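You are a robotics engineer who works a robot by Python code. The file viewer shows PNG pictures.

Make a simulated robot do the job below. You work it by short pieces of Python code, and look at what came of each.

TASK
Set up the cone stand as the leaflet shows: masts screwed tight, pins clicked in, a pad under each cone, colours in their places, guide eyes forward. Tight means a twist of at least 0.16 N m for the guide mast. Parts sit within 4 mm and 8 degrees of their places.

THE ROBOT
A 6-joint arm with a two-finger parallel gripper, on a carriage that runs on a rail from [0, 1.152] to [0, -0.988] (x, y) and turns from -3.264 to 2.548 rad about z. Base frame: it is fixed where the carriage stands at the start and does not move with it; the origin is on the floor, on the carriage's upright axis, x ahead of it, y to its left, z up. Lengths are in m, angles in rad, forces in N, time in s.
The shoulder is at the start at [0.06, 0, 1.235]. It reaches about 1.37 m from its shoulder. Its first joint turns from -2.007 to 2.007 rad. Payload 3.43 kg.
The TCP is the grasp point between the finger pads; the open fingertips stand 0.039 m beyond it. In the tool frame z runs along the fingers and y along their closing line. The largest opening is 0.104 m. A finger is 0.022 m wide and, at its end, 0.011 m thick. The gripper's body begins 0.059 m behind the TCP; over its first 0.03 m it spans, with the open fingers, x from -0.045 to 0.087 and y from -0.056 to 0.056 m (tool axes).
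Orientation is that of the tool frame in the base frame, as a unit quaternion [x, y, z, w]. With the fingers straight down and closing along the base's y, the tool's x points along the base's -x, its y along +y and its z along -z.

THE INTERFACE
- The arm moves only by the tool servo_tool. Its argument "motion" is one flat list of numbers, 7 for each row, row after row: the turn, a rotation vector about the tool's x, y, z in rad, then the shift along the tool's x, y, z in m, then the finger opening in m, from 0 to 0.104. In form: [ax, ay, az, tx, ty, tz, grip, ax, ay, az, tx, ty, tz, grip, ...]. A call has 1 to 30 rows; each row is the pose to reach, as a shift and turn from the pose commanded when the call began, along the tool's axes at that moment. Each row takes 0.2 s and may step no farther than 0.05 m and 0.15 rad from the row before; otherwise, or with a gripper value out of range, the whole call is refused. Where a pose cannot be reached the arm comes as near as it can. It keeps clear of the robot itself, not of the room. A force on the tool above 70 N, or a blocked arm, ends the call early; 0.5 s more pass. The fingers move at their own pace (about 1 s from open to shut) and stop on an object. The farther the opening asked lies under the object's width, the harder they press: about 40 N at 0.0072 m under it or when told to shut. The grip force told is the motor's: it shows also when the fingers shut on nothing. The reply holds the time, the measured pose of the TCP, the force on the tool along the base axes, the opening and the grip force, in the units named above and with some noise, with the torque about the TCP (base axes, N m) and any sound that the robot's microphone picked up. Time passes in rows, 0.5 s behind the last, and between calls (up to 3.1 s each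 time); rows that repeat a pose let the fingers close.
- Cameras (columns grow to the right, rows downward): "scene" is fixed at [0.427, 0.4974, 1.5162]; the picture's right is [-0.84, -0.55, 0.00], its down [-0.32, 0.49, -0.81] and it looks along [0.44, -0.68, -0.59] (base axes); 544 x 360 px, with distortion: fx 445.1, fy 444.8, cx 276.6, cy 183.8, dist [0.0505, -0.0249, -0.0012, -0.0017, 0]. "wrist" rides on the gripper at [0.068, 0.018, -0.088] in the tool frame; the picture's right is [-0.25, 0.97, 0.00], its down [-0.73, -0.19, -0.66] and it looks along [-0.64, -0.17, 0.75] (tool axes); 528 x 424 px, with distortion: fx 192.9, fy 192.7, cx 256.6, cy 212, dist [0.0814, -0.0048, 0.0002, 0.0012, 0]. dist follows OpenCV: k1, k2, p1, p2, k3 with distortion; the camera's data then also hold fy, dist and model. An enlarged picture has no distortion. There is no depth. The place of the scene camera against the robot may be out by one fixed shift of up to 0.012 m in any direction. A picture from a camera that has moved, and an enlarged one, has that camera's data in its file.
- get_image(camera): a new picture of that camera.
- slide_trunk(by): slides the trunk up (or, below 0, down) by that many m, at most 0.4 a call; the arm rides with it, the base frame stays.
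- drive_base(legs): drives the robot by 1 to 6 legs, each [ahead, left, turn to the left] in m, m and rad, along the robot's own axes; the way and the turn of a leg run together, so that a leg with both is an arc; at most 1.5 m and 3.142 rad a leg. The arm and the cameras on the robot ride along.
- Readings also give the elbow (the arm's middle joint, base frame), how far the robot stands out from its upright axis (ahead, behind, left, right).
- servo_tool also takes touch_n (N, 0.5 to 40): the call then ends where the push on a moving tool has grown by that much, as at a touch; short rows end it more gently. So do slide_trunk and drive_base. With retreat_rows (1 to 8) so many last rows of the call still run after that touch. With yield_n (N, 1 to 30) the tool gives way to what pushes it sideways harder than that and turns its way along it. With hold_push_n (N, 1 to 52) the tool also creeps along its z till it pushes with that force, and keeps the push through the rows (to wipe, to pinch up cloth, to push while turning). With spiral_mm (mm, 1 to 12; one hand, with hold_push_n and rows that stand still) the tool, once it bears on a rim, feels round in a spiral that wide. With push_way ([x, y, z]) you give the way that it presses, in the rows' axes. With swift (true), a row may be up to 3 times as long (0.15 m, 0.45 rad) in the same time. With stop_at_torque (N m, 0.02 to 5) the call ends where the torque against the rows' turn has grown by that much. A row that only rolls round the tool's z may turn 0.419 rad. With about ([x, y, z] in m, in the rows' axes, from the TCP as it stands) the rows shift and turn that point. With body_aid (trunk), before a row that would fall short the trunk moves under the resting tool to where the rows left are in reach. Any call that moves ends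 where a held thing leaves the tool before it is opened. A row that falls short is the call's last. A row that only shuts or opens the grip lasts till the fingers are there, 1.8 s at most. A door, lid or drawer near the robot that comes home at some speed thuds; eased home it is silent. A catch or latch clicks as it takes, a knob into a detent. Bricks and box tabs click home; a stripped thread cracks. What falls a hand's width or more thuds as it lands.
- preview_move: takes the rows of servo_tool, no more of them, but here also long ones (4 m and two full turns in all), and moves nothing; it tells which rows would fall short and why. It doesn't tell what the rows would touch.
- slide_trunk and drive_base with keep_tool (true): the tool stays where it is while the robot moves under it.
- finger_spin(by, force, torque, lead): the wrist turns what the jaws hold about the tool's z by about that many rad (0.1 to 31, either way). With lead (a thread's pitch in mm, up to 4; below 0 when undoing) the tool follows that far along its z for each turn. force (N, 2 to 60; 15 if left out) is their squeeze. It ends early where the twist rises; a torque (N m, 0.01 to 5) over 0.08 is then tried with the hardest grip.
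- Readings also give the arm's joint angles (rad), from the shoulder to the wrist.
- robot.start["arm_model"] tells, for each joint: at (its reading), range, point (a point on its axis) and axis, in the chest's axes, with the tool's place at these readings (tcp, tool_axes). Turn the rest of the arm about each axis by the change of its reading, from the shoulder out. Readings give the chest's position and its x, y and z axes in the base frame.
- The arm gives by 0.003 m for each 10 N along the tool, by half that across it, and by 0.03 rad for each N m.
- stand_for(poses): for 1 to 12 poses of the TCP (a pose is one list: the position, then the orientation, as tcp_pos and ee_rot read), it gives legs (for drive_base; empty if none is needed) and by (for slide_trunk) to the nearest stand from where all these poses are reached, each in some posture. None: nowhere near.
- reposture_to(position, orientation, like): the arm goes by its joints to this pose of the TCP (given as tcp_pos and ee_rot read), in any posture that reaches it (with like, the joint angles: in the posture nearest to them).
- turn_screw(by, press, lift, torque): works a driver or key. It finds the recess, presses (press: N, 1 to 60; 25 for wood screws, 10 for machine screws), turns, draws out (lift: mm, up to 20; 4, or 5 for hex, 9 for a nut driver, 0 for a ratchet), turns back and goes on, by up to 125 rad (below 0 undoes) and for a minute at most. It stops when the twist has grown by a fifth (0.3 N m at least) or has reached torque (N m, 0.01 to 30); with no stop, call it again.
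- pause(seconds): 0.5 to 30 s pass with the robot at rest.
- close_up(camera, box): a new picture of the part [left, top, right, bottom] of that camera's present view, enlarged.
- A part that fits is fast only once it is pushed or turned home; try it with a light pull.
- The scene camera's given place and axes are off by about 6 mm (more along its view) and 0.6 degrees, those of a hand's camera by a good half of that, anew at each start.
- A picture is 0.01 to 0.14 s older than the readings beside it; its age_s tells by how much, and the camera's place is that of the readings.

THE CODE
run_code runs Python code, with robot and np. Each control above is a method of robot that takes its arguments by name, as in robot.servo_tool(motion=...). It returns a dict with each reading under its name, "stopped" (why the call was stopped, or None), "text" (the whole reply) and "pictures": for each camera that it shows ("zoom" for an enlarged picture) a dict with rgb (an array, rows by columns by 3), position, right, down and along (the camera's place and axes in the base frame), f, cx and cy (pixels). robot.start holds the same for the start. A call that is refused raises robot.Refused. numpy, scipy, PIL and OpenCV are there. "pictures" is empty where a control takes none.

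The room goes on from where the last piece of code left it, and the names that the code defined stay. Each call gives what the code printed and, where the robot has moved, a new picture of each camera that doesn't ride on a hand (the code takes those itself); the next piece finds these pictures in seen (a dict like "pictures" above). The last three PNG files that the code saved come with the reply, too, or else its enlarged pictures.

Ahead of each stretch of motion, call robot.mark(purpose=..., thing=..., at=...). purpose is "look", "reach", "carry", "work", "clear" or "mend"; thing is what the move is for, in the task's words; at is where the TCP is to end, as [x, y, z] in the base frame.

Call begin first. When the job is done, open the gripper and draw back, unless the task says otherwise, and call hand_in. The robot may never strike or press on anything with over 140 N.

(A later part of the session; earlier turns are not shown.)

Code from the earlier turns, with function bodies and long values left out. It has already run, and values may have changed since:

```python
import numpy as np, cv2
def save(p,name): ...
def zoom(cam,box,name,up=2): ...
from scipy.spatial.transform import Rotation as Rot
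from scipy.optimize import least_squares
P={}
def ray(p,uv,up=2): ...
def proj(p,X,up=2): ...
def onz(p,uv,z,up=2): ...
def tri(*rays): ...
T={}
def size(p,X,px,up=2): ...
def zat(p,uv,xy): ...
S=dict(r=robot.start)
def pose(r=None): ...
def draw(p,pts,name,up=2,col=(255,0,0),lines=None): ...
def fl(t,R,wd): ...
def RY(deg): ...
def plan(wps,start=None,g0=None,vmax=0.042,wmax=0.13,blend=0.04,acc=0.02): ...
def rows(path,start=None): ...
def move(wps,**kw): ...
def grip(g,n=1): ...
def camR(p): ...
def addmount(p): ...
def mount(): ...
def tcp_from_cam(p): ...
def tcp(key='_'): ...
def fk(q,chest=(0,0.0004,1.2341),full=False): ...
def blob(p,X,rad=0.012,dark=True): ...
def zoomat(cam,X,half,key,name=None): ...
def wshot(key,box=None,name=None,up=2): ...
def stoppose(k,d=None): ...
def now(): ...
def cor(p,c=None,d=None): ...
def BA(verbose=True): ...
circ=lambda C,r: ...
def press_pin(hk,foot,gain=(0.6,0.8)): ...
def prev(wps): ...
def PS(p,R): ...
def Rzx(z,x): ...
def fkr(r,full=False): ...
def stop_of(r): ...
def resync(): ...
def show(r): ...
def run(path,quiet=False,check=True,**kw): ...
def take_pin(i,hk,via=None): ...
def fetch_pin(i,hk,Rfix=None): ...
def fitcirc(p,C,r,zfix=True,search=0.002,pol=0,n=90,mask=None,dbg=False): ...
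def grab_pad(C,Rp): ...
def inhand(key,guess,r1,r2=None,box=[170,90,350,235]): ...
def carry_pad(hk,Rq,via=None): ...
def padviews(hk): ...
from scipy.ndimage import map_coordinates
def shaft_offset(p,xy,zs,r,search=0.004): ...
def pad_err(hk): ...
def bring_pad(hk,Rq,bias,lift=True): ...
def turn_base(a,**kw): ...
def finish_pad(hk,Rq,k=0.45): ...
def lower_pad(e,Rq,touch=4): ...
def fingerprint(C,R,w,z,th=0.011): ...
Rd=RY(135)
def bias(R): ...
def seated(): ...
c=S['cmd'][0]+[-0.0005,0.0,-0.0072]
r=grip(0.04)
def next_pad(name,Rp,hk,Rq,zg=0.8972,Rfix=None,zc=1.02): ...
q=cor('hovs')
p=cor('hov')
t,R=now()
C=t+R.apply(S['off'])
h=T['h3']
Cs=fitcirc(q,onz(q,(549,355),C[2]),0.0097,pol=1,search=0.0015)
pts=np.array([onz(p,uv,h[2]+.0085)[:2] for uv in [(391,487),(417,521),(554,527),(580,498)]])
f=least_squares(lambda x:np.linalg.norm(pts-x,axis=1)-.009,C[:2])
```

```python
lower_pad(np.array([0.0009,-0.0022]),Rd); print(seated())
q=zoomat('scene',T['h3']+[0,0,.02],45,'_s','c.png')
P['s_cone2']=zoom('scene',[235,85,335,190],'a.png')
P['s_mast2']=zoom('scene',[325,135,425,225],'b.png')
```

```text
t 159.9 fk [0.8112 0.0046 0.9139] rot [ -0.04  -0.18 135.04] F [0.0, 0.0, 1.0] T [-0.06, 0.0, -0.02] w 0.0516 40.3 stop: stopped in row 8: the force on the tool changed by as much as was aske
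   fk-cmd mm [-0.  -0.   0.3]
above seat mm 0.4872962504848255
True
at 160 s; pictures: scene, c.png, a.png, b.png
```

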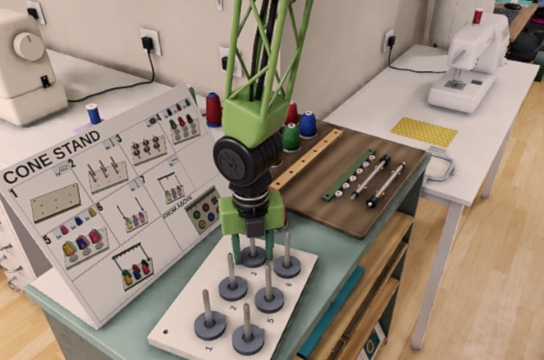

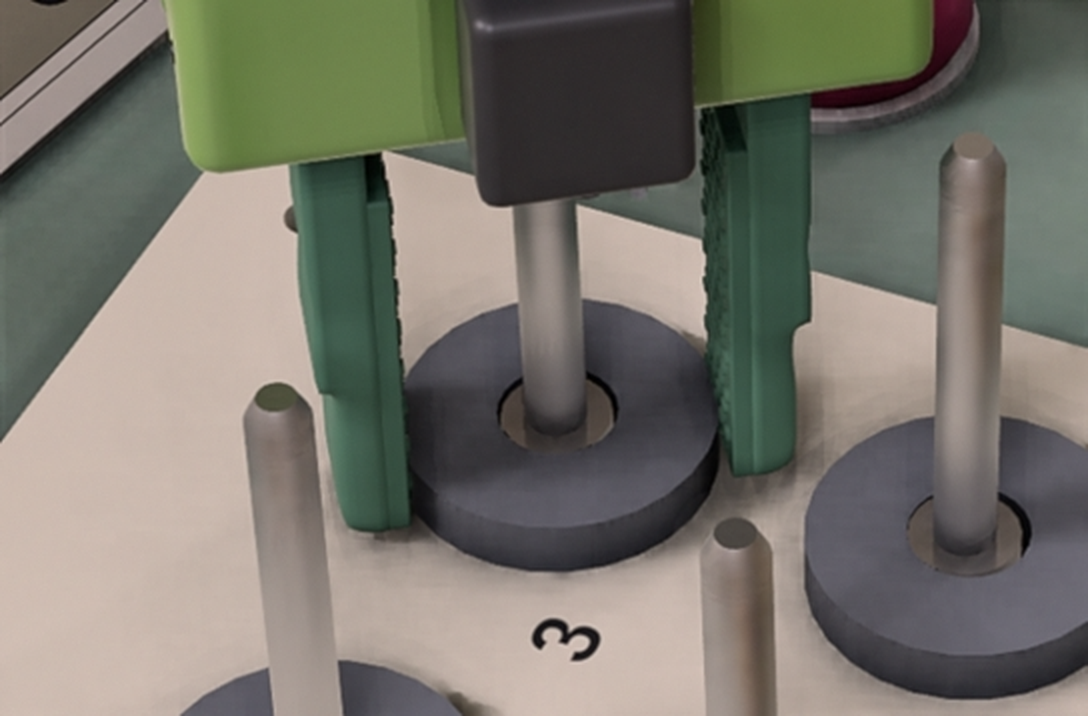

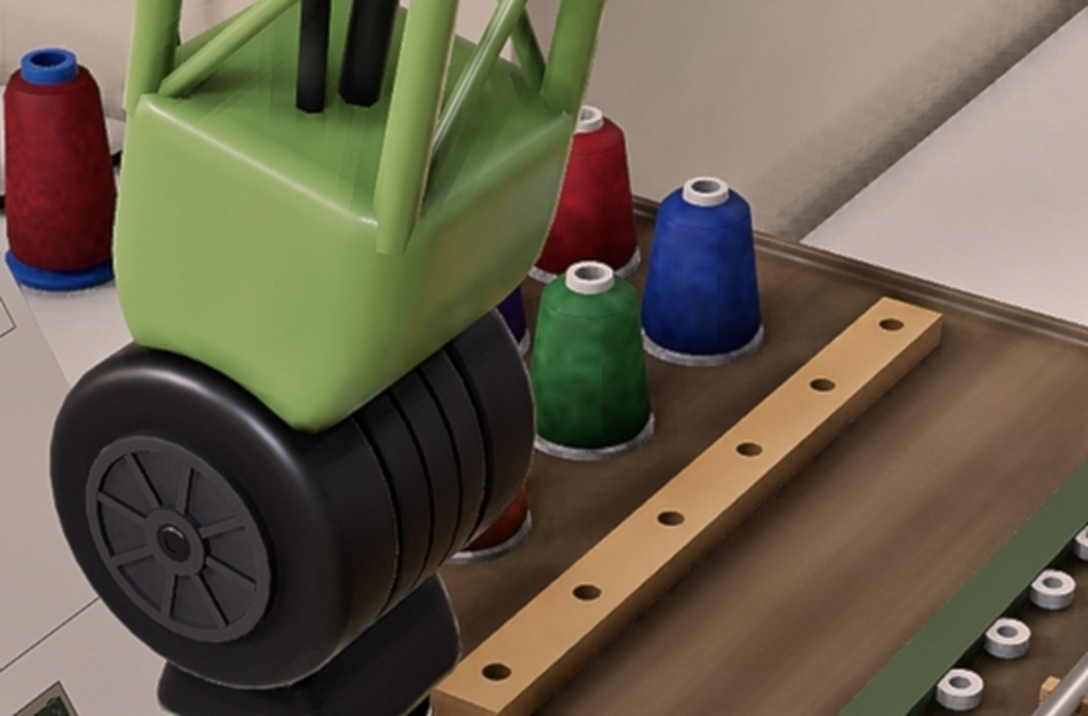

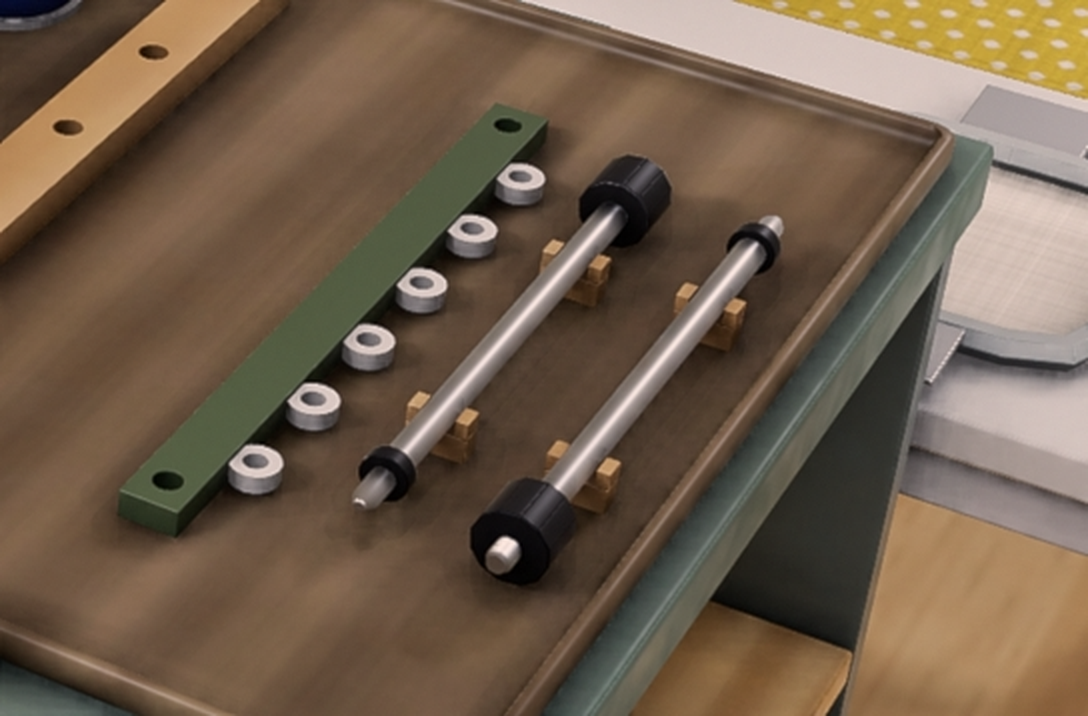

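```python
old=[onz(cor('s_cone'),(389,204),.9335),onz(cor('s_cone'),(503,117),.9335),onz(cor('s_mast'),(147,439),.8733),onz(cor('s_mast'),(477,82),.8733)]
new=[onz(cor('s_cone2'),(589,271),.9335),onz(cor('s_cone2'),(706,186),.9335),onz(cor('s_mast2'),(168,481),.8733),onz(cor('s_mast2'),(507,125),.8733)]
old=np.array(old);new=np.array(new);print(new-old)
def tr(x,Pn): return Rot.from_euler('z',x[2]).apply(Pn-[.85,-.4,0])+[.85+x[0],-.4+x[1],0]
f=least_squares(lambda x:(tr(x,old)-new)[:,:2].ravel(),[0,0,0]); print(f.x,f.fun); TS=f.x
CONE={k:tr(TS,T[k]) for k in ('green','red','black','yellow','blue')}; CONE['pink']=T['pink']; print(CONE)
Rc90=RY(90)
def to_cone(k,rel,Rp=Rc90,via=None):
    c,Rc=S['cmd']
    robot.mark(purpose='clear',thing='pad' if k=='green' else 'cone',at=[float(c[0]),float(c[1]),1.03])
    run([(c,Rc,rel)]); S['cmd']=(now()[0],Rc); c=S['cmd'][0]
    g=CONE[k]-bias(Rp)+[0,0,-0.0068]
    robot.mark(purpose='reach',thing=k+' cone',at=[float(a) for a in g])
    r=move([([c[0],c[1],1.04],Rc,rel)]+(via or [])+[([g[0],g[1],1.02],Rp,0.064),(g,Rp,0.064)],blend=0.025,acc=0.012)
    assert np.linalg.norm(r['contact_force'])<3
    p=cor(wshot('pE',[170,110,350,255])); C0=CONE[k]-bias(Rp)
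    a=fitcirc(p,C0,0.006,pol=1,search=0.003); print(a,'tcp',now()[0]); S['cone']=a[0]
    draw(p,[],'a.png',lines=[circ(a[0],.006),circ(a[0],.0095),circ(a[0]-[0,0,.067],.027)])
to_cone('green',0.060)
```

```text
[[0.0023 0.0003 0.    ]
 [0.0005 0.0012 0.    ]
 [0.0042 0.0039 0.    ]
 [0.0021 0.0035 0.    ]]
[ 0.0026  0.0027 -0.0137] [ 0.      0.0006  0.0007 -0.0003  0.0002 -0.0004 -0.0009  0.0001]
{'green': array([ 0.9854, -0.4156,  0.9335]), 'red': array([ 1.0636, -0.5364,  0.9335]), 'black': array([ 0.9886, -0.2358,  0.9335]), 'yellow': array([ 1.0667, -0.3572,  0.9335]), 'blue': array([ 0.984 , -0.5053,  0.9335]), 'pink': array([ 0.8476, -0.1278,  0.9273])}
t 160.5 fk [0.8111 0.0046 0.914 ] rot [ -0.03  -0.21 134.99] F [0.1, 0.4, -0.2] T [0.0, 0.0, 0.0] w 0.0602 0.0 stop: 
   | mean force: [-0.03, 0.14, 0.01]
   fk-cmd mm [-0.1 -0.   0.4]
t 164.9 fk [ 0.985  -0.4125  0.9258] rot [-0.16  0.18 90.03] F [-0.6, -0.4, -0.9] T [0.01, 0.0, 0.01] w 0.0643 0.0 stop: 
   fk-cmd mm [ 1.3  1.5 -0.9]
(array([ 0.9862, -0.4144,  0.9335]), np.float64(0.006203321151456712), 0.03024409349334633, 90) tcp [ 0.985  -0.4125  0.9258]
at 165 s; pictures: scene, a.png
```

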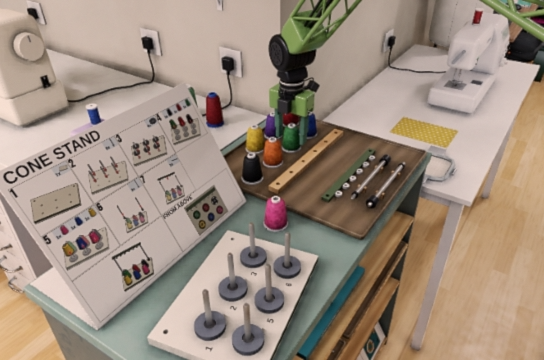

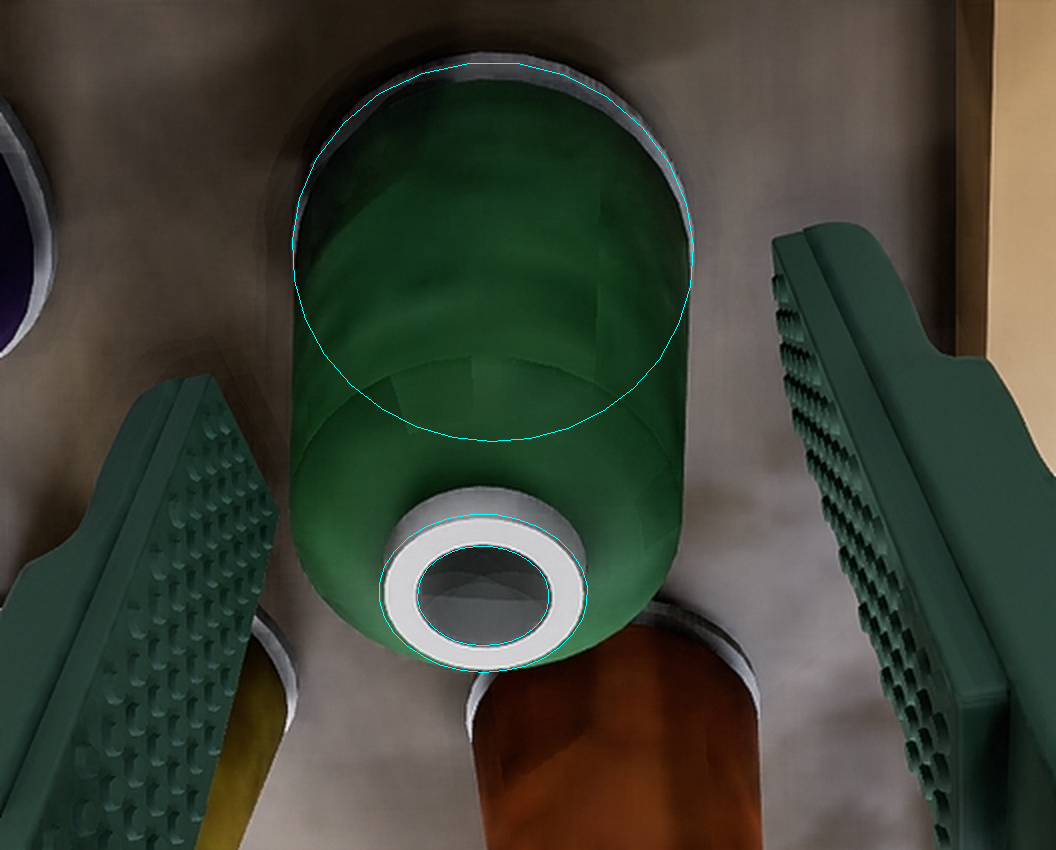

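```python
GC=0.037
def cone_in_hand(key):
    p=cor(wshot(key,[170,110,350,255])); t,R=now(); C=t+R.apply(S.get('ctop',[0,0,-0.007]))
    a=fitcirc(p,C,0.0062,pol=1,search=0.0025); b=fitcirc(p,a[0],0.0093,pol=-1,search=0.001)
    S['ctop']=R.inv().apply(a[0]-t); print('cone top in tool',S['ctop'],a[1:3],b[1:3]); return p,a[0]
def carry_cone(k,hk,Rq=Rc90,via=None):
    Rp=S['cmd'][1]; d=(S['cone']-now()[0])*[.7,.7,0]; c=S['cmd'][0]+d
    r=run([(c,Rp,0.054),(c,Rp,GC)]); assert 0.04<r['width']<0.049
    t,R=now(); S['ctop']=R.inv().apply(np.r_[t[:2],CONE[k][2]]-t); cone_in_hand('g')
    S['off']=S['ctop']*[1,0,1]+[0,0,0.07]
    h=T[hk]; e=h+[0,0,0.010]-Rq.apply(S['off'])-bias(Rq); S['seat']=e
    robot.mark(purpose='carry',thing=k+' cone',at=[float(a) for a in e])
    move([([c[0],c[1],1.07],Rp,GC)]+(via or [])+[([e[0],e[1],1.07],Rq,GC),(e+[0,0,0.087],Rq,GC)],blend=0.04,acc=0.012,vmax=0.04)
    p,top=cone_in_hand('hov'); t,R=now(); B=t+R.apply(S['off']); print('cone foot - pin mm',(B+bias(Rq)-h)[:2]*1e3, 'z',B[2])
    q=cor(zoomat('scene',h+[0,0,.1],45,'hovs')); hb=h-bias(Rq)
    draw(p,[],'a.png',lines=[circ(top,.0062),circ(B,.027),circ(hb+[0,0,.01],.026),circ(hb+[0,0,.0085],.009)])
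    draw(q,[],'b.png',lines=[circ(B+bias(Rq),.027),circ(top+bias(Rq),.0062),circ(h+[0,0,.0892],.003),circ(h+[0,0,.07],.005)])
carry_cone('green','h1')
```

```text
t 166.4 fk [ 0.9851 -0.4126  0.9249] rot [-0.05  0.22 90.03] F [0.0, 0.4, 0.5] T [0.0, 0.02, 0.03] w 0.0471 39.7 stop: 
   fk-cmd mm [ 0.5  2.7 -1.8]
cone top in tool [ 0.0014 -0.0002 -0.0086] (np.float64(0.006135755932613383), 0.027231979175695777) (np.float64(0.0089706360120793), 0.046182704143810614)
t 171.5 fk [0.7807 0.175  1.0389] rot [ 0.22 -0.03 89.91] F [-0.6, 0.6, -1.1] T [-0.01, 0.0, -0.03] w 0.0471 39.0 stop: 
   fk-cmd mm [0.1 0.9 1.1]
cone top in tool [ 0.0014 -0.0002 -0.0086] (np.float64(0.006136460132771359), 0.02794614568318041) (np.float64(0.00899479185800065), 0.04548161886463835)
cone foot - pin mm [-0.0536  1.0833] z 0.9775409639244302
at 171 s; pictures: scene, a.png, b.png
```

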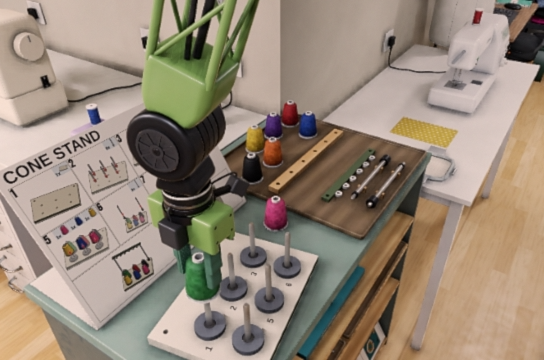

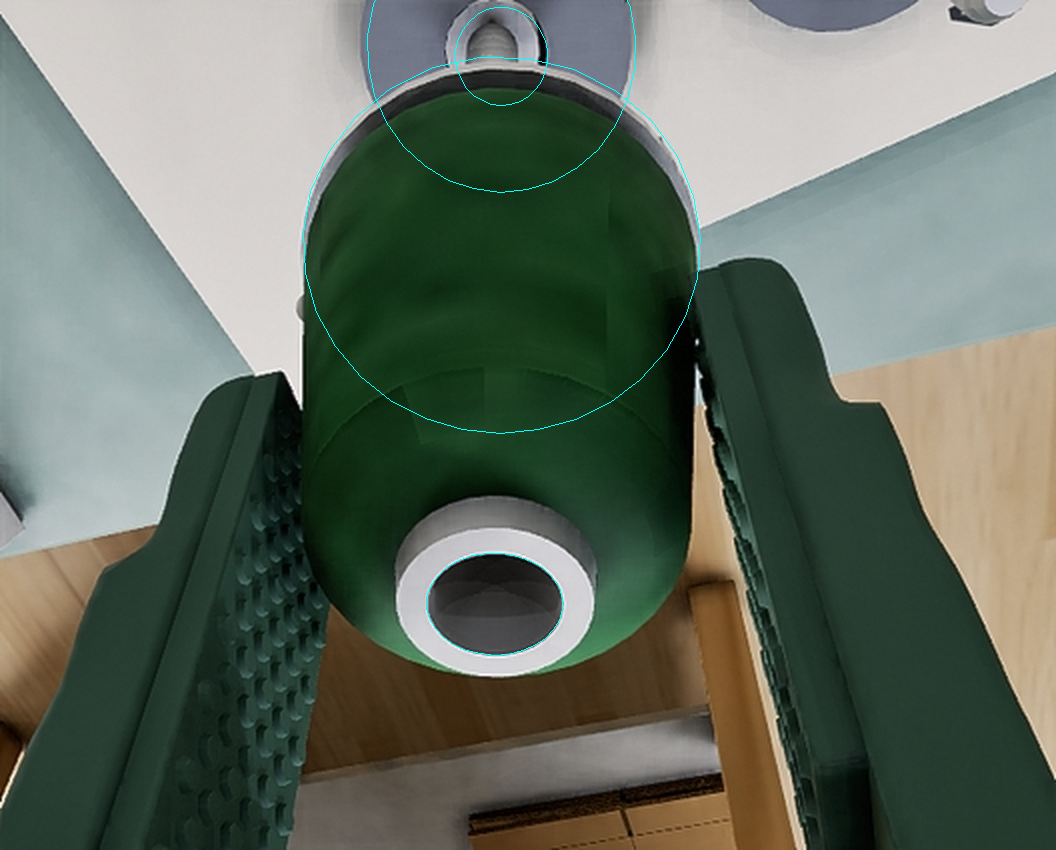

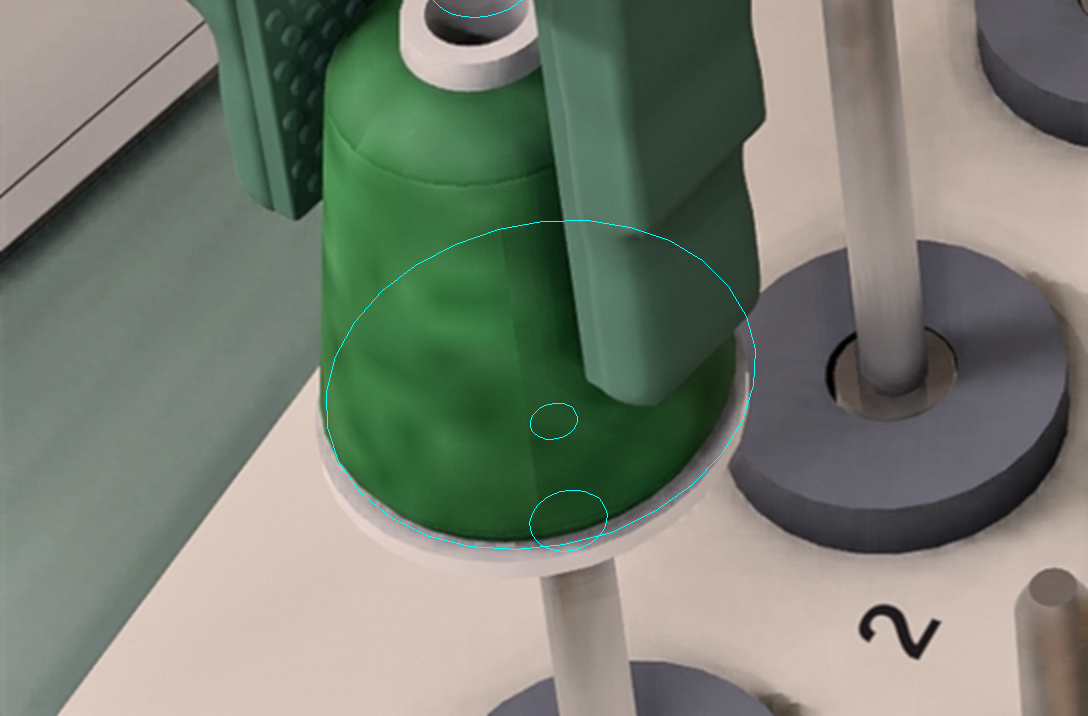

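```python
def cone_err(hk):
    h=T[hk]; t,R=now(); B=t+R.apply(S['off'])
    p=cor(wshot('hov',[195,85,335,197])); q=cor(zoomat('scene',h+[0,0,.11],50,'hovs'))
    def facing(cam,X,half):
        a0=np.arctan2(*(cam['position']-X)[1::-1]); return lambda a:abs((a-a0+np.pi)%(2*np.pi)-np.pi)<half
    def fixr(cam,C,r,search,mask,pol):
        img=cv2.GaussianBlur(cam['rgb'].astype(np.float32).mean(2),(0,0),0.8); best=(-1e9,)
        A=np.array([a for a in np.linspace(0,2*np.pi,120,endpoint=False) if mask(a)]); E=np.c_[np.cos(A),np.sin(A),0*A]
        for step,rng in ((0.0005,search),(0.0001,0.0005)):
            C0=np.array(C if len(best)==1 else best[1])
            for dx in np.arange(-rng,rng+1e-9,step):
                for dy in np.arange(-rng,rng+1e-9,step):
                    Cc=C0+[dx,dy,0]; a=proj(cam,Cc+E*(r+.0003),1); b=proj(cam,Cc+E*(r-.0003),1)
                    g=map_coordinates(img,[a[:,1],a[:,0]],order=1,mode='nearest')-map_coordinates(img,[b[:,1],b[:,0]],order=1,mode='nearest')
                    s=np.sum(np.sqrt(np.abs(g))*(np.sign(g)*pol if pol else 1))
                    if s>best[0]: best=(s,Cc)
        return best[1]
    pad=fixr(p,h-bias(R)+[0,0,.01],.026,.005,facing(p,h,1.5),1)
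    col=fixr(p,pad-[0,0,.0015],.009,.001,facing(p,h,1.6),-1)
    Fw=fixr(p,B,.027,.002,facing(p,B,1.2),0)
    Fs=fixr(q,B+bias(R),.027,.006,facing(q,B,1.3),0)
    print('wrist: pad-foot',(pad-Fw)[:2]*1e3,'collar-foot',(col-Fw)[:2]*1e3,'foot vs upright',(Fw-B)[:2]*1e3,' scene: pin-foot',(h-Fs)[:2]*1e3)
    draw(p,[],'a.png',lines=[circ(pad,.026),circ(col,.009),circ(Fw,.027)]); draw(q,[],'b.png',lines=[circ(Fs,.027),circ(Fs+[0,0,.07],.0061),circ(h+[0,0,.07],.005)])
    return (col-Fw)[:2],(h-Fs)[:2]
S['e']=cone_err('h1')
```

```text
wrist: pad-foot [-1.044  -6.0833] collar-foot [ 0.456  -4.5833] foot vs upright [0.5 1.3]  scene: pin-foot [-1.244  -0.2833]
at 171 s; pictures: a.png, b.png
```

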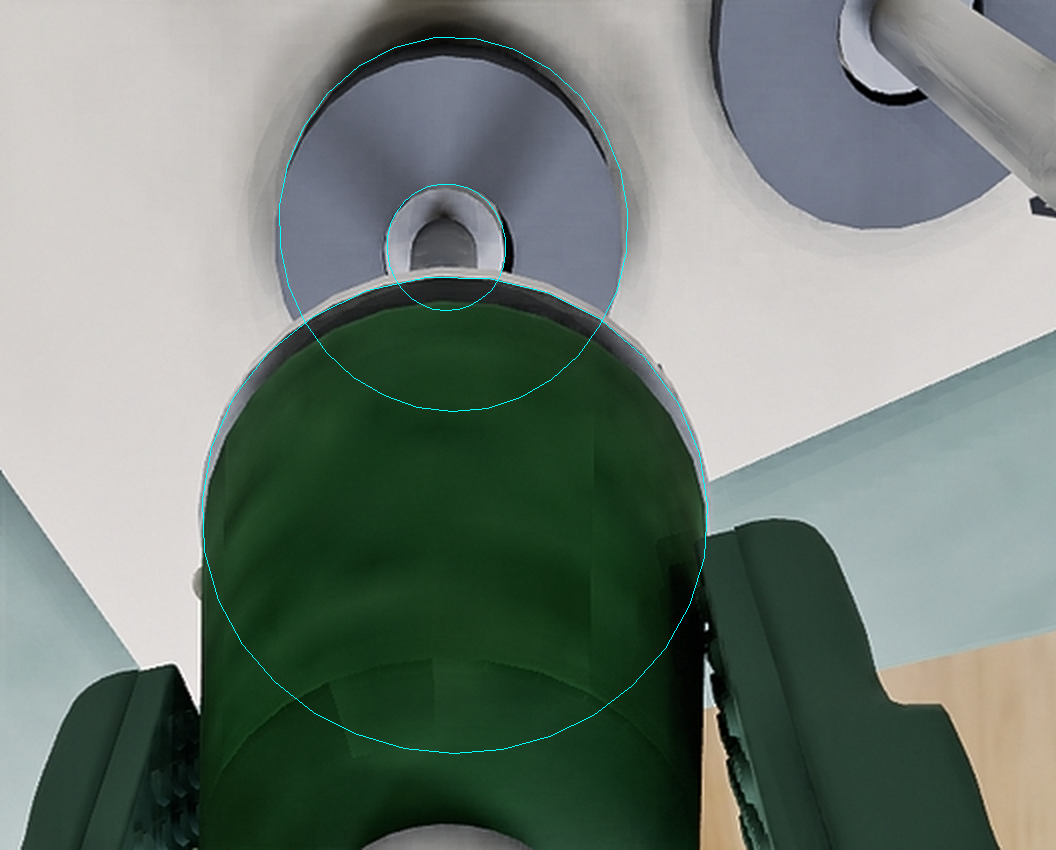

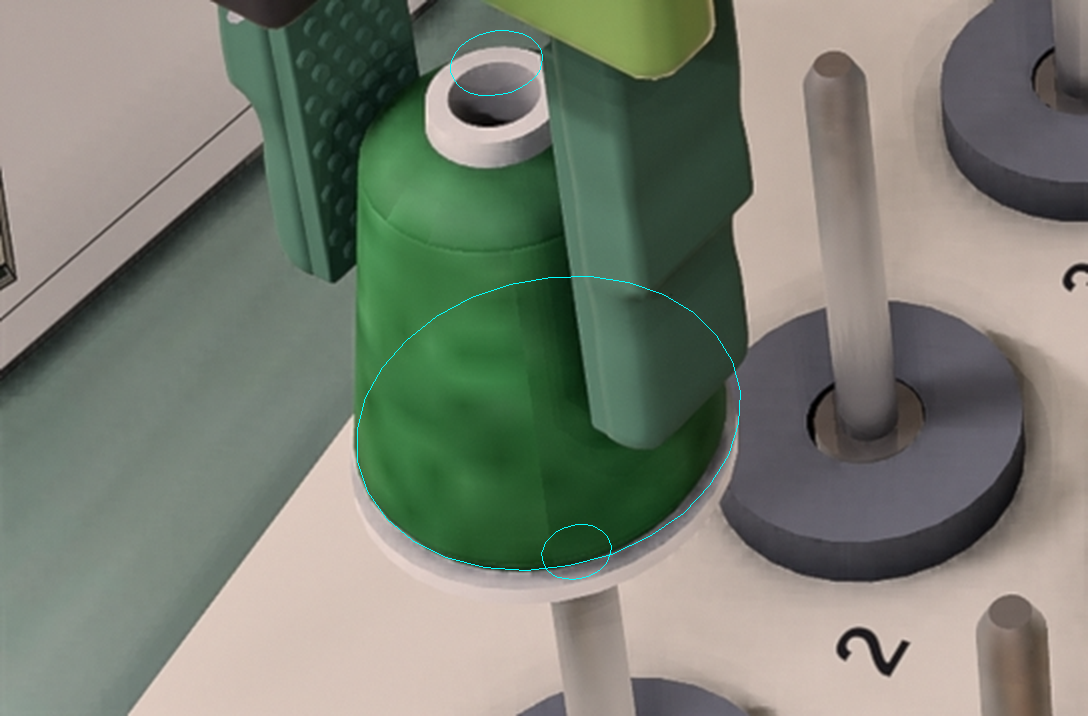

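```python
def solve_hand(hk,uv_top,uv_col):
    h=T[hk]; t,R=now(); top=t+R.apply(S['ctop']); p=cor('hov'); q=cor('hovs')
    def res(d): return np.r_[(proj(q,top+d)-uv_top)/7.5,(proj(p,h+[0,0,.0085]-d)-uv_col)/6.5]
    f=least_squares(res,np.zeros(3),x_scale=1e-3); B=t+R.apply(S['off'])+f.x
    print('hand offset mm',f.x*1e3,'res',f.fun,'pin-foot mm',(h-B)[:2]*1e3); return (h-B)[:2]
S['e']=solve_hand('h1',(495,94),(444,250))
```

```text
hand offset mm [ 0.356   1.0157 -1.8906] res [-0.1111 -0.0177 -0.0705  0.0781] pin-foot mm [ 1.2976 -3.6991]
at 171 s; pictures: none, as the robot has not moved
```

```python
def lower_cone(k,hk,e,Rq=Rc90,touch=8):
    c=S['cmd'][0]+np.r_[e,0]; zs=S['seat'][2]
    robot.mark(purpose='carry',thing=k+' cone',at=[float(c[0]),float(c[1]),float(zs)])
    r=run([(c-[0,0,.002],Rq,GC)]+[(np.r_[c[:2],z],Rq,GC) for z in np.linspace(c[2]-0.006,zs-0.006,8)],touch_n=touch)
    dz=now()[0][2]-zs; print('above seat mm',dz*1e3)
    zoomat('scene',T[hk]+[0,0,.04],55,'_s','c.png'); return abs(dz)<0.0035
print(lower_cone('green','h1',S['e']))
```

```text
t 175.9 fk [0.7815 0.1713 0.9516] rot [ 0.27  0.18 90.07] F [0.9, 0.5, 0.1] T [-0.01, 0.01, 0.03] w 0.0471 39.1 stop: stopped in row 9: the force on the tool changed by as much as was aske
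   fk-cmd mm [0.1 0.1 0. ]
above seat mm 0.7295060360019701
True
at 176 s; pictures: scene, c.png
```

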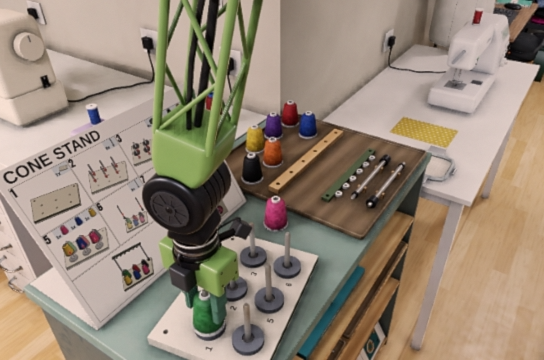

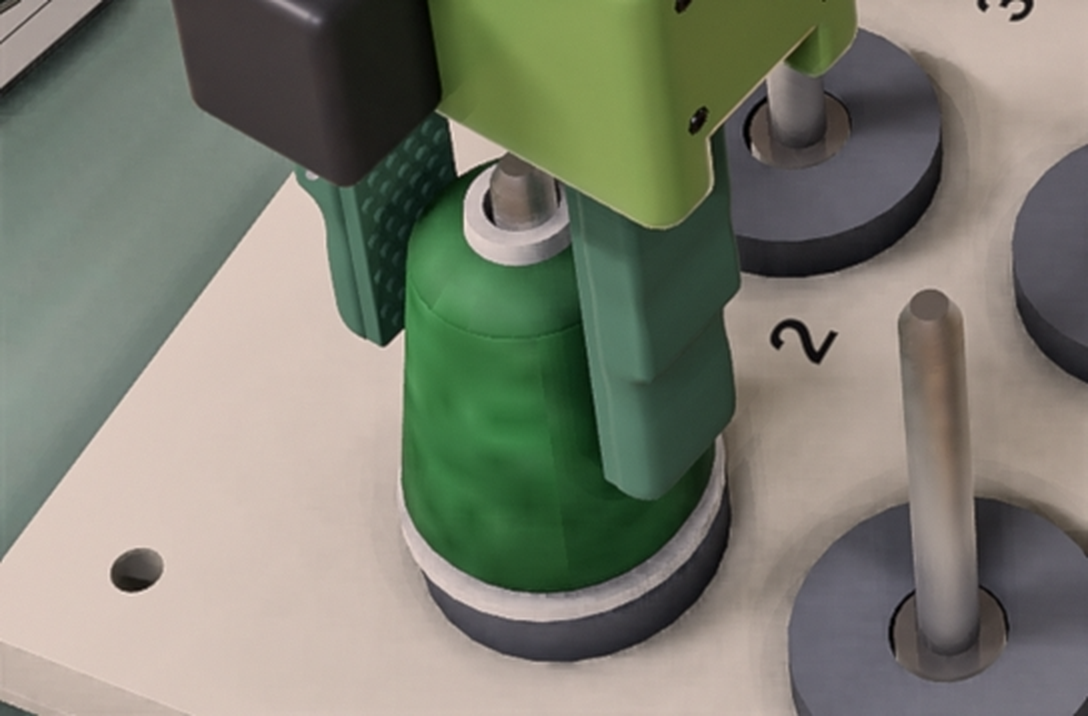

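```python
def ringfind(cam,C,r,search,pol,mask=None,dr=0.0004):
    img=cv2.GaussianBlur(cam['rgb'].astype(np.float32).mean(2),(0,0),0.8); best=(-1e9,np.array(C))
    A=np.array([a for a in np.linspace(0,2*np.pi,72,endpoint=False) if mask is None or mask(a)]); E=np.c_[np.cos(A),np.sin(A),0*A]
    for step,rng in ((0.0004,search),(0.0001,0.0004)):
        C0=best[1]; g1=np.arange(-rng,rng+1e-9,step); D=np.array([[x,y,0] for x in g1 for y in g1])
        a=proj(cam,(C0+D)[:,None]+E*(r+dr),1); b=proj(cam,(C0+D)[:,None]+E*(r-dr),1)
        g=map_coordinates(img,[a[...,1],a[...,0]],order=1,mode='nearest')-map_coordinates(img,[b[...,1],b[...,0]],order=1,mode='nearest')
        s=(np.sqrt(np.abs(g))*np.sign(g)*pol).sum(1); i=np.argmax(s); best=(s[i],C0+D[i])
    return best[1]
def cone_err(hk):
    h=T[hk]; t,R=now(); top=t+R.apply(S['ctop'])
    p=cor(wshot('hov',[195,85,335,197])); q=cor(zoomat('scene',h+[0,0,.125],50,'hovs'))
    a0=np.arctan2(*(p['position']-h)[1::-1]); mk=lambda a:abs((a-a0+np.pi)%(2*np.pi)-np.pi)<1.7
    col=ringfind(p,h+[0,0,.0085]-bias(R)/2,.009,.005,-1,mk); tp=ringfind(q,top+bias(R)/2,.0061,.006,1)
    draw(p,[],'a.png',lines=[circ(col,.009),circ(t+R.apply(S['off']),.027)]); draw(q,[],'b.png',lines=[circ(tp,.0061),circ(tp-[0,0,.07],.027)])
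    return solve_hand(hk,proj(q,tp),proj(p,col))
def carry_cone(k,hk,Rq=Rc90,via=None):
    Rp=S['cmd'][1]; d=(S['cone']-now()[0])*[.7,.7,0]; c=S['cmd'][0]+d
    r=run([(c,Rp,0.054),(c,Rp,GC)]); assert 0.04<r['width']<0.05
    t,R=now(); S['ctop']=R.inv().apply(np.r_[t[:2],CONE[k][2]]-t); cone_in_hand('g')
    S['off']=S['ctop']*[1,0,1]+[0,0,0.07]
    h=T[hk]; e=h+[0,0,0.010]-Rq.apply(S['off'])-bias(Rq)*0.6; S['seat']=e
    robot.mark(purpose='carry',thing=k+' cone',at=[float(a) for a in e])
    move([([c[0],c[1],1.07],Rp,GC)]+(via or [])+[([e[0],e[1],1.07],Rq,GC),(e+[0,0,0.087],Rq,GC)],blend=0.04,acc=0.012,vmax=0.04)
    cone_in_hand('g'); S['e']=cone_err(hk)
to_cone('red',0.056)
carry_cone('red','h2')
```

```text
t 176.5 fk [0.7827 0.1716 0.9521] rot [ 0.2   0.07 90.07] F [0.1, -0.9, 0.3] T [-0.01, 0.0, 0.0] w 0.0561 0.0 stop: 
   | mean force: [0.2, 0.27, 0.05]
   fk-cmd mm [1.3 0.3 0.5]
t 182.0 fk [ 1.0615 -0.5357  0.9275] rot [ 0.06 -0.29 90.29] F [-0.2, 0.4, -0.6] T [0.04, 0.02, -0.02] w 0.0641 0.1 stop: 
   fk-cmd mm [-0.4 -0.9  0.8]
(array([ 1.0654, -0.5342,  0.9335]), np.float64(0.0062623932206490405), 0.03122839068809462, 90) tcp [ 1.0615 -0.5357  0.9275]
t 183.3 fk [ 1.0649 -0.5349  0.9289] rot [-0.06 -0.33 90.29] F [0.7, -0.4, -0.1] T [0.02, -0.03, 0.03] w 0.0465 39.5 stop: 
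   fk-cmd mm [ 0.2 -1.2  2.2]
cone top in tool [-0.0021 -0.0009 -0.0046] (np.float64(0.006346769091892513), 0.028613113906811316) (np.float64(0.009276755853811307), 0.04195833383735092)
t 188.5 fk [0.7965 0.0845 1.0414] rot [ 0.08 -0.25 90.14] F [0.1, 0.0, 0.4] T [-0.02, 0.04, -0.01] w 0.0465 39.3 stop: 
   fk-cmd mm [-0.7 -1.9 -0.4]
cone top in tool [-0.0021 -0.0009 -0.0046] (np.float64(0.006327108882657015), 0.027113702002012127) (np.float64(0.00928230332233742), 0.04271931260601061)
hand offset mm [ 0.0063 -0.9946  2.0809] res [-0.4029 -0.082  -0.2635  0.2546] pin-foot mm [1.5502 1.6469]
at 189 s; pictures: scene, a.png, b.png
```

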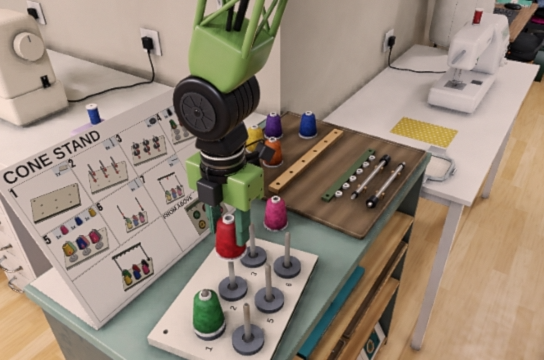

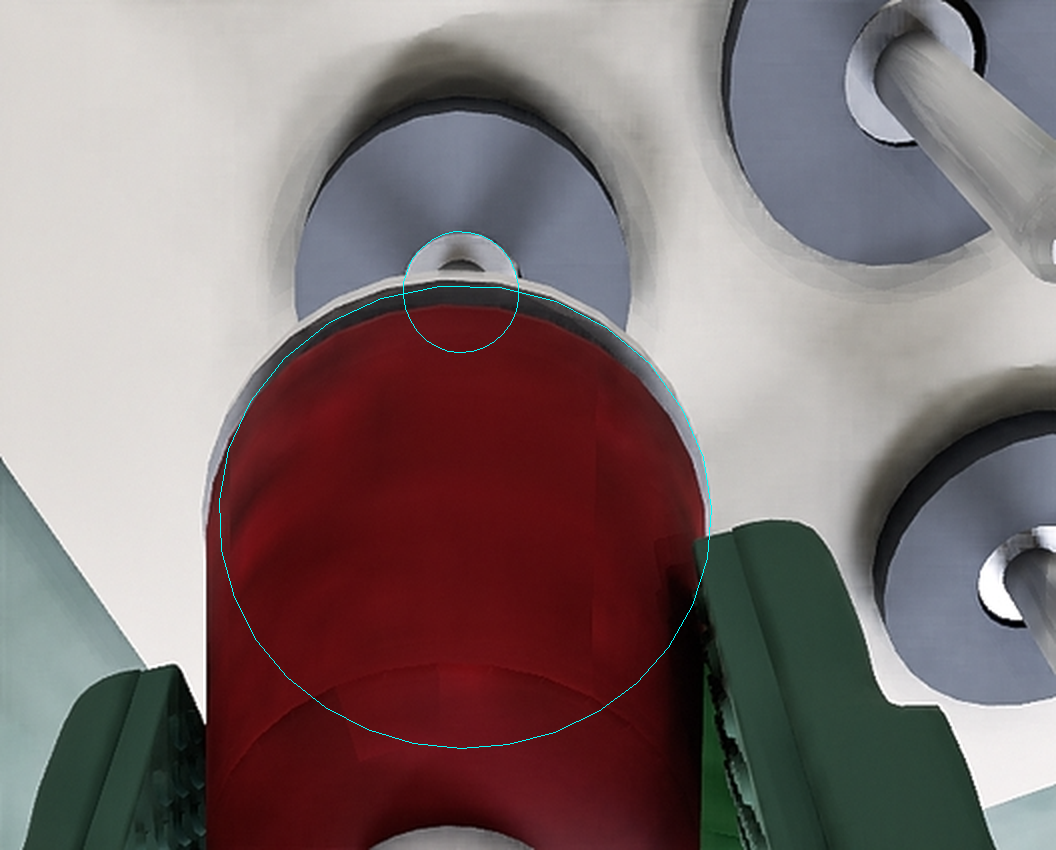

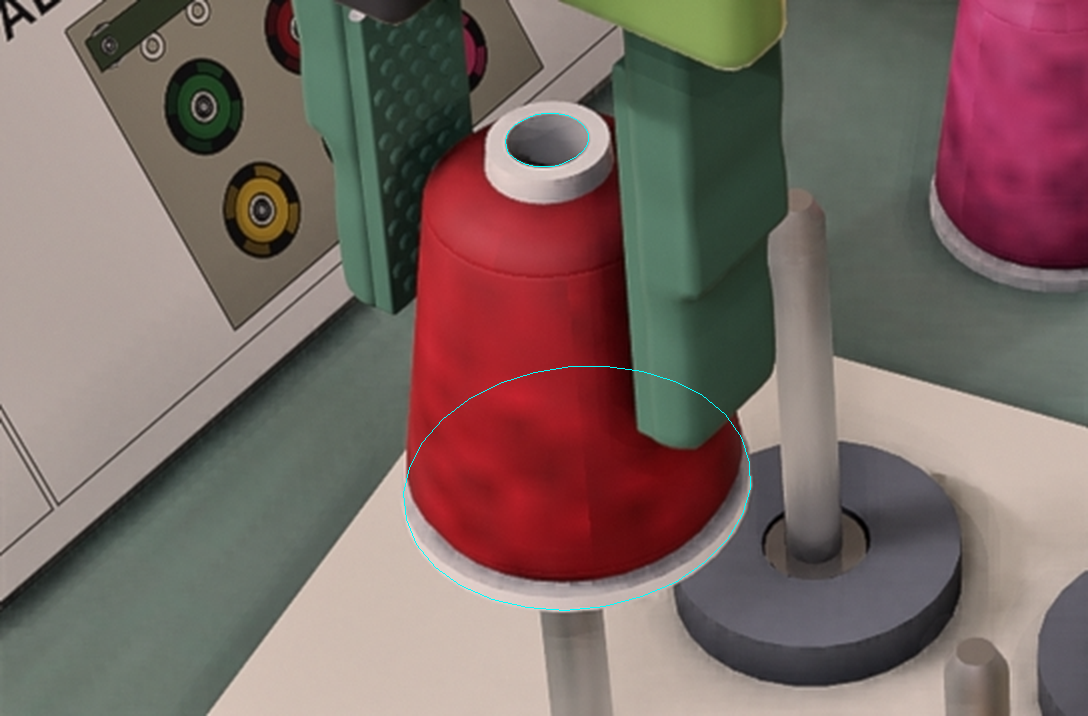

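```python
def cone_in_hand(key):
    p=cor(wshot(key,[170,110,350,255])); t,R=now(); C=t+R.apply(S.get('ctop',[0,0,-0.007]))
    a=fitcirc(p,C,0.0062,pol=1,search=0.0028); b=fitcirc(p,a[0],0.0091,pol=-1,search=0.001)
    s=(0.009+0.00615)/(a[1]+b[1]); C=p['position']+(a[0]-p['position'])*s
    S['ctop']=R.inv().apply(C-t); S['off']=S['ctop']+[0,0,.07]; print('cone top in tool',S['ctop'],a[1:3],b[1:3]); return p,C
cone_in_hand('g'); S['e']=cone_err('h2')
S['seat'][2]=T['h2'][2]+0.01+S['off'][2]
assert np.linalg.norm(S['e'])<0.005
print(lower_cone('red','h2',S['e']))
```

```text
cone top in tool [-0.     -0.0003 -0.007 ] (np.float64(0.006325929747659063), 0.027840440138221338) (np.float64(0.009276433437237885), 0.04505011003406306)
hand offset mm [ 0.6448  0.1405 -1.0427] res [ 0.0729  0.0147  0.0469 -0.0453] pin-foot mm [0.5936 2.6158]
t 193.1 fk [0.7974 0.0893 0.9541] rot [ 0.1  -0.27 90.25] F [-0.2, 0.0, 1.3] T [0.0, 0.01, 0.01] w 0.0465 39.1 stop: stopped in row 9: the force on the tool changed by as much as was aske
   fk-cmd mm [-0.  -0.   0.4]
above seat mm 1.616805505671115
True
at 193 s; pictures: scene, a.png, b.png, c.png
```

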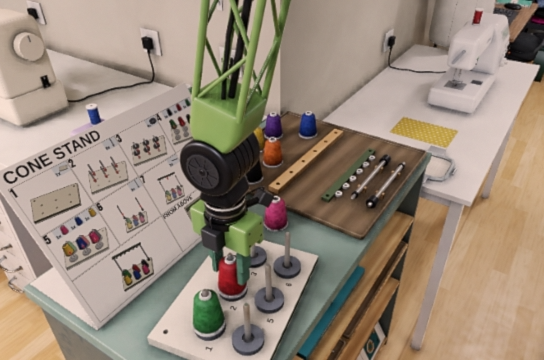

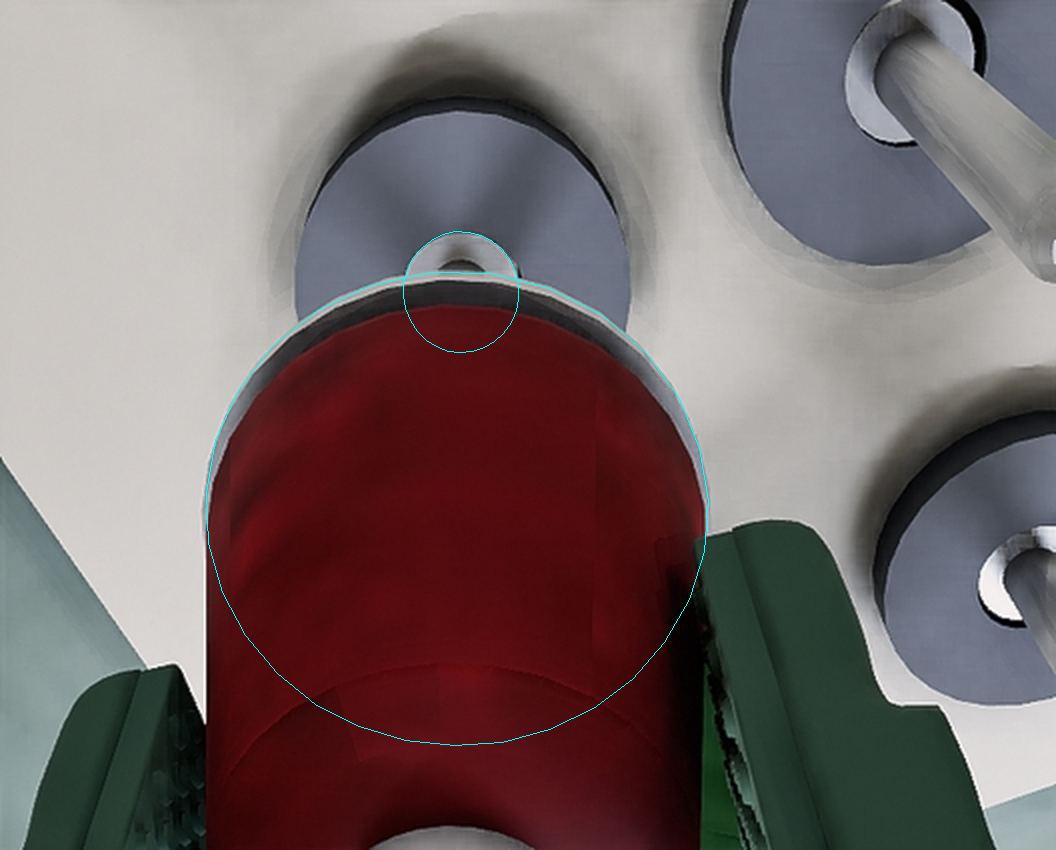

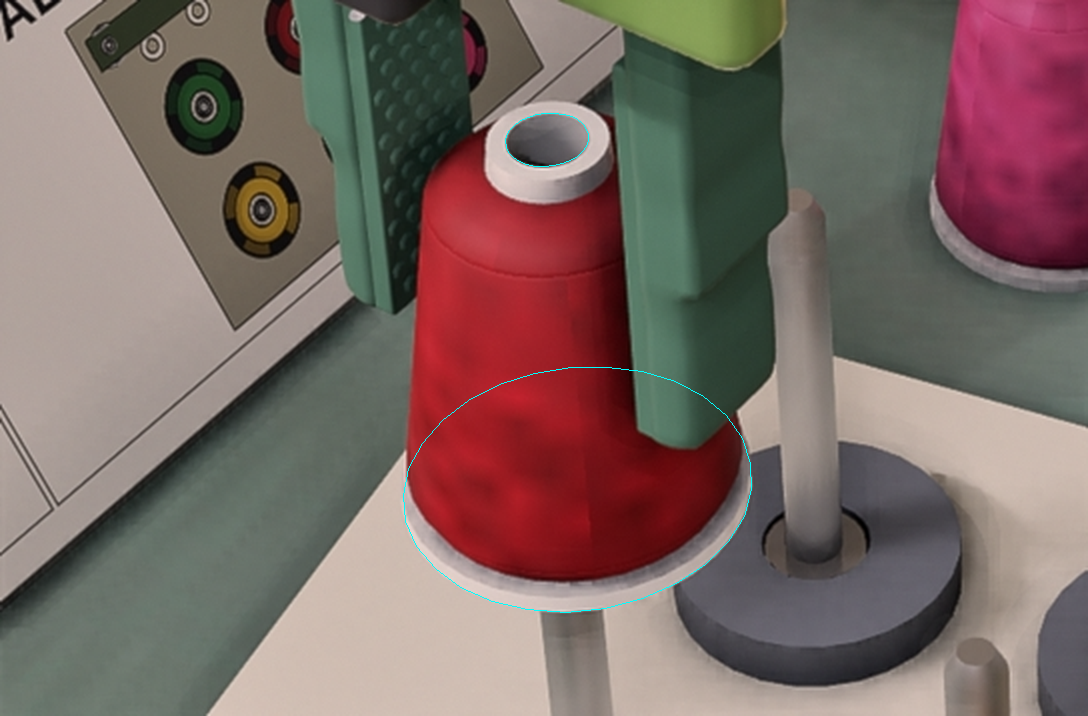

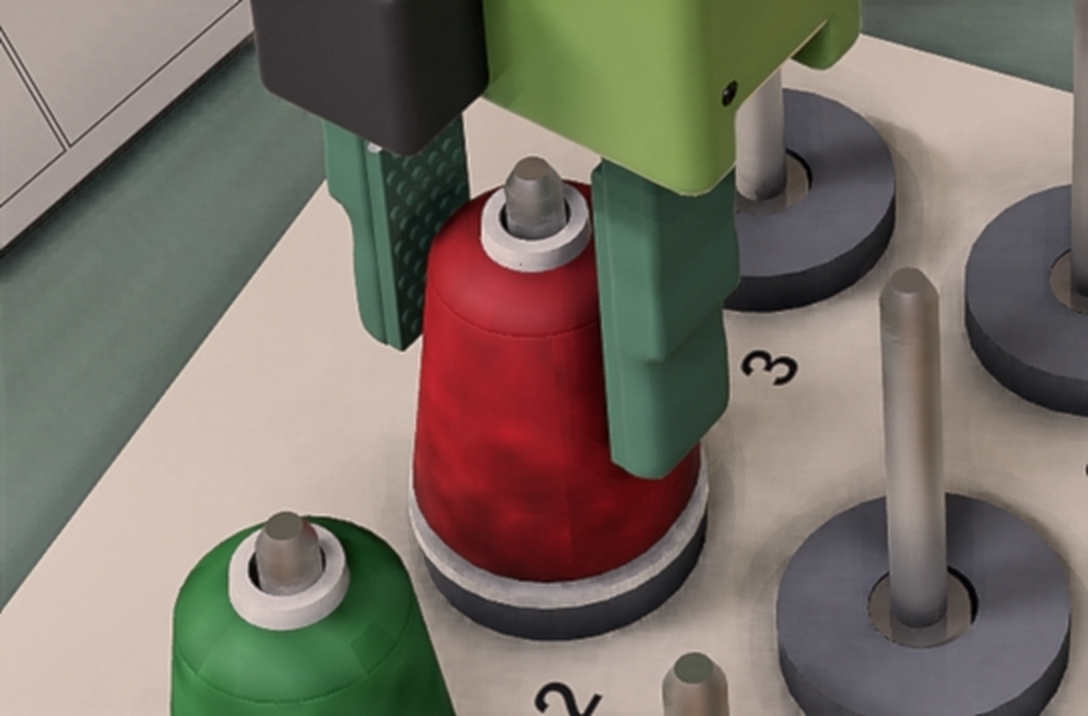

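```python
def to_cone(k,rel=0.056,Rp=Rc90,via=None):
    c,Rc=S['cmd']
    robot.mark(purpose='clear',thing='cone',at=[float(c[0]),float(c[1]),1.03])
    run([(c,Rc,rel)],quiet=True); S['cmd']=(now()[0],Rc); c=S['cmd'][0]
    g=CONE[k]-bias(Rp)*0.5+[0,0,-0.0072]
    robot.mark(purpose='reach',thing=k+' cone',at=[float(a) for a in g])
    r=move([([c[0],c[1],1.04],Rc,rel)]+(via or [])+[([g[0],g[1],1.02],Rp,0.064),(g,Rp,0.064)],blend=0.025,acc=0.012)
    assert np.linalg.norm(r['contact_force'])<3
    p=cor(wshot('pE',[170,110,350,255])); C0=ringfind(p,CONE[k],.0062,.006,1)
    a=fitcirc(p,C0,0.0062,pol=1,search=0.001); b=fitcirc(p,a[0],0.0091,pol=-1,search=0.001)
    S['cone']=p['position']+(a[0]-p['position'])*(0.009+0.00615)/(a[1]+b[1]); print('cone - tcp mm',(S['cone']-now()[0])*1e3)
    assert np.linalg.norm((S['cone']-now()[0])[:2])<0.006
def carry_cone(k,hk,Rq=Rc90,via=None):
    Rp=S['cmd'][1]; d=(S['cone']-now()[0])*[.7,.7,0]; c=S['cmd'][0]+d
    r=run([(c,Rp,0.054),(c,Rp,GC)]); assert 0.04<r['width']<0.05
    S['ctop']=np.array([0,-0.0003,-0.0075]); cone_in_hand('g')
    h=T[hk]; e=h+[0,0,0.010]-Rq.apply(S['off'])-bias(Rq)*0.3+[0,0,.001]; S['seat']=e
    robot.mark(purpose='carry',thing=k+' cone',at=[float(a) for a in e])
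    move([([c[0],c[1],1.07],Rp,GC)]+(via or [])+[([e[0],e[1],1.07],Rq,GC),(e+[0,0,0.087],Rq,GC)],blend=0.04,acc=0.012,vmax=0.04)
    cone_in_hand('g'); S['e']=cone_err(hk)
to_cone('black')
carry_cone('black','h3')
assert np.linalg.norm(S['e'])<0.005
print(lower_cone('black','h3',S['e']))
```

```text
t 197.3 fk [ 0.9877 -0.2368  0.9246] rot [ 0.13 -0.14 90.05] F [-0.3, 0.1, -0.5] T [0.01, 0.05, 0.01] w 0.0637 0.1 stop: 
   fk-cmd mm [-0.2 -1.7 -1.7]
cone - tcp mm [1.5851 2.4325 9.5256]
t 198.1 fk [ 0.9881 -0.2349  0.9247] rot [ 0.13 -0.14 89.99] F [0.2, 0.3, 0.2] T [-0.02, 0.03, 0.01] w 0.0473 36.1 stop: 
   fk-cmd mm [-0.9 -1.6 -1.6]
cone top in tool [-0.0004 -0.0004 -0.0096] (np.float64(0.006309804320172137), 0.03069285424701744) (np.float64(0.009251435001378198), 0.039130750884346956)
t 201.4 fk [0.8125 0.0033 1.0364] rot [ 0.13 -0.16 89.91] F [-0.1, 0.7, -0.4] T [0.0, 0.0, -0.01] w 0.0473 36.5 stop: 
   fk-cmd mm [-0.7 -0.7 -1.4]
cone top in tool [-0.0005 -0.0004 -0.0095] (np.float64(0.006138776161487251), 0.029726788207775842) (np.float64(0.008988822103563268), 0.045969091039929806)
hand offset mm [ 0.9795  0.2103 -0.87  ] res [-0.13   -0.0281 -0.0776  0.0701] pin-foot mm [ 0.1992 -0.2659]
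t 206.0 fk [0.8135 0.0032 0.9516] rot [ 0.16 -0.11 90.02] F [0.3, 0.5, -1.0] T [0.0, 0.03, -0.05] w 0.0473 36.4 stop: stopped in row 9: the force on the tool changed by as much as was aske
   fk-cmd mm [ 0.   0.1 -0.3]
above seat mm 0.7592571744836629
True
at 206 s; pictures: scene, a.png, b.png, c.png
```

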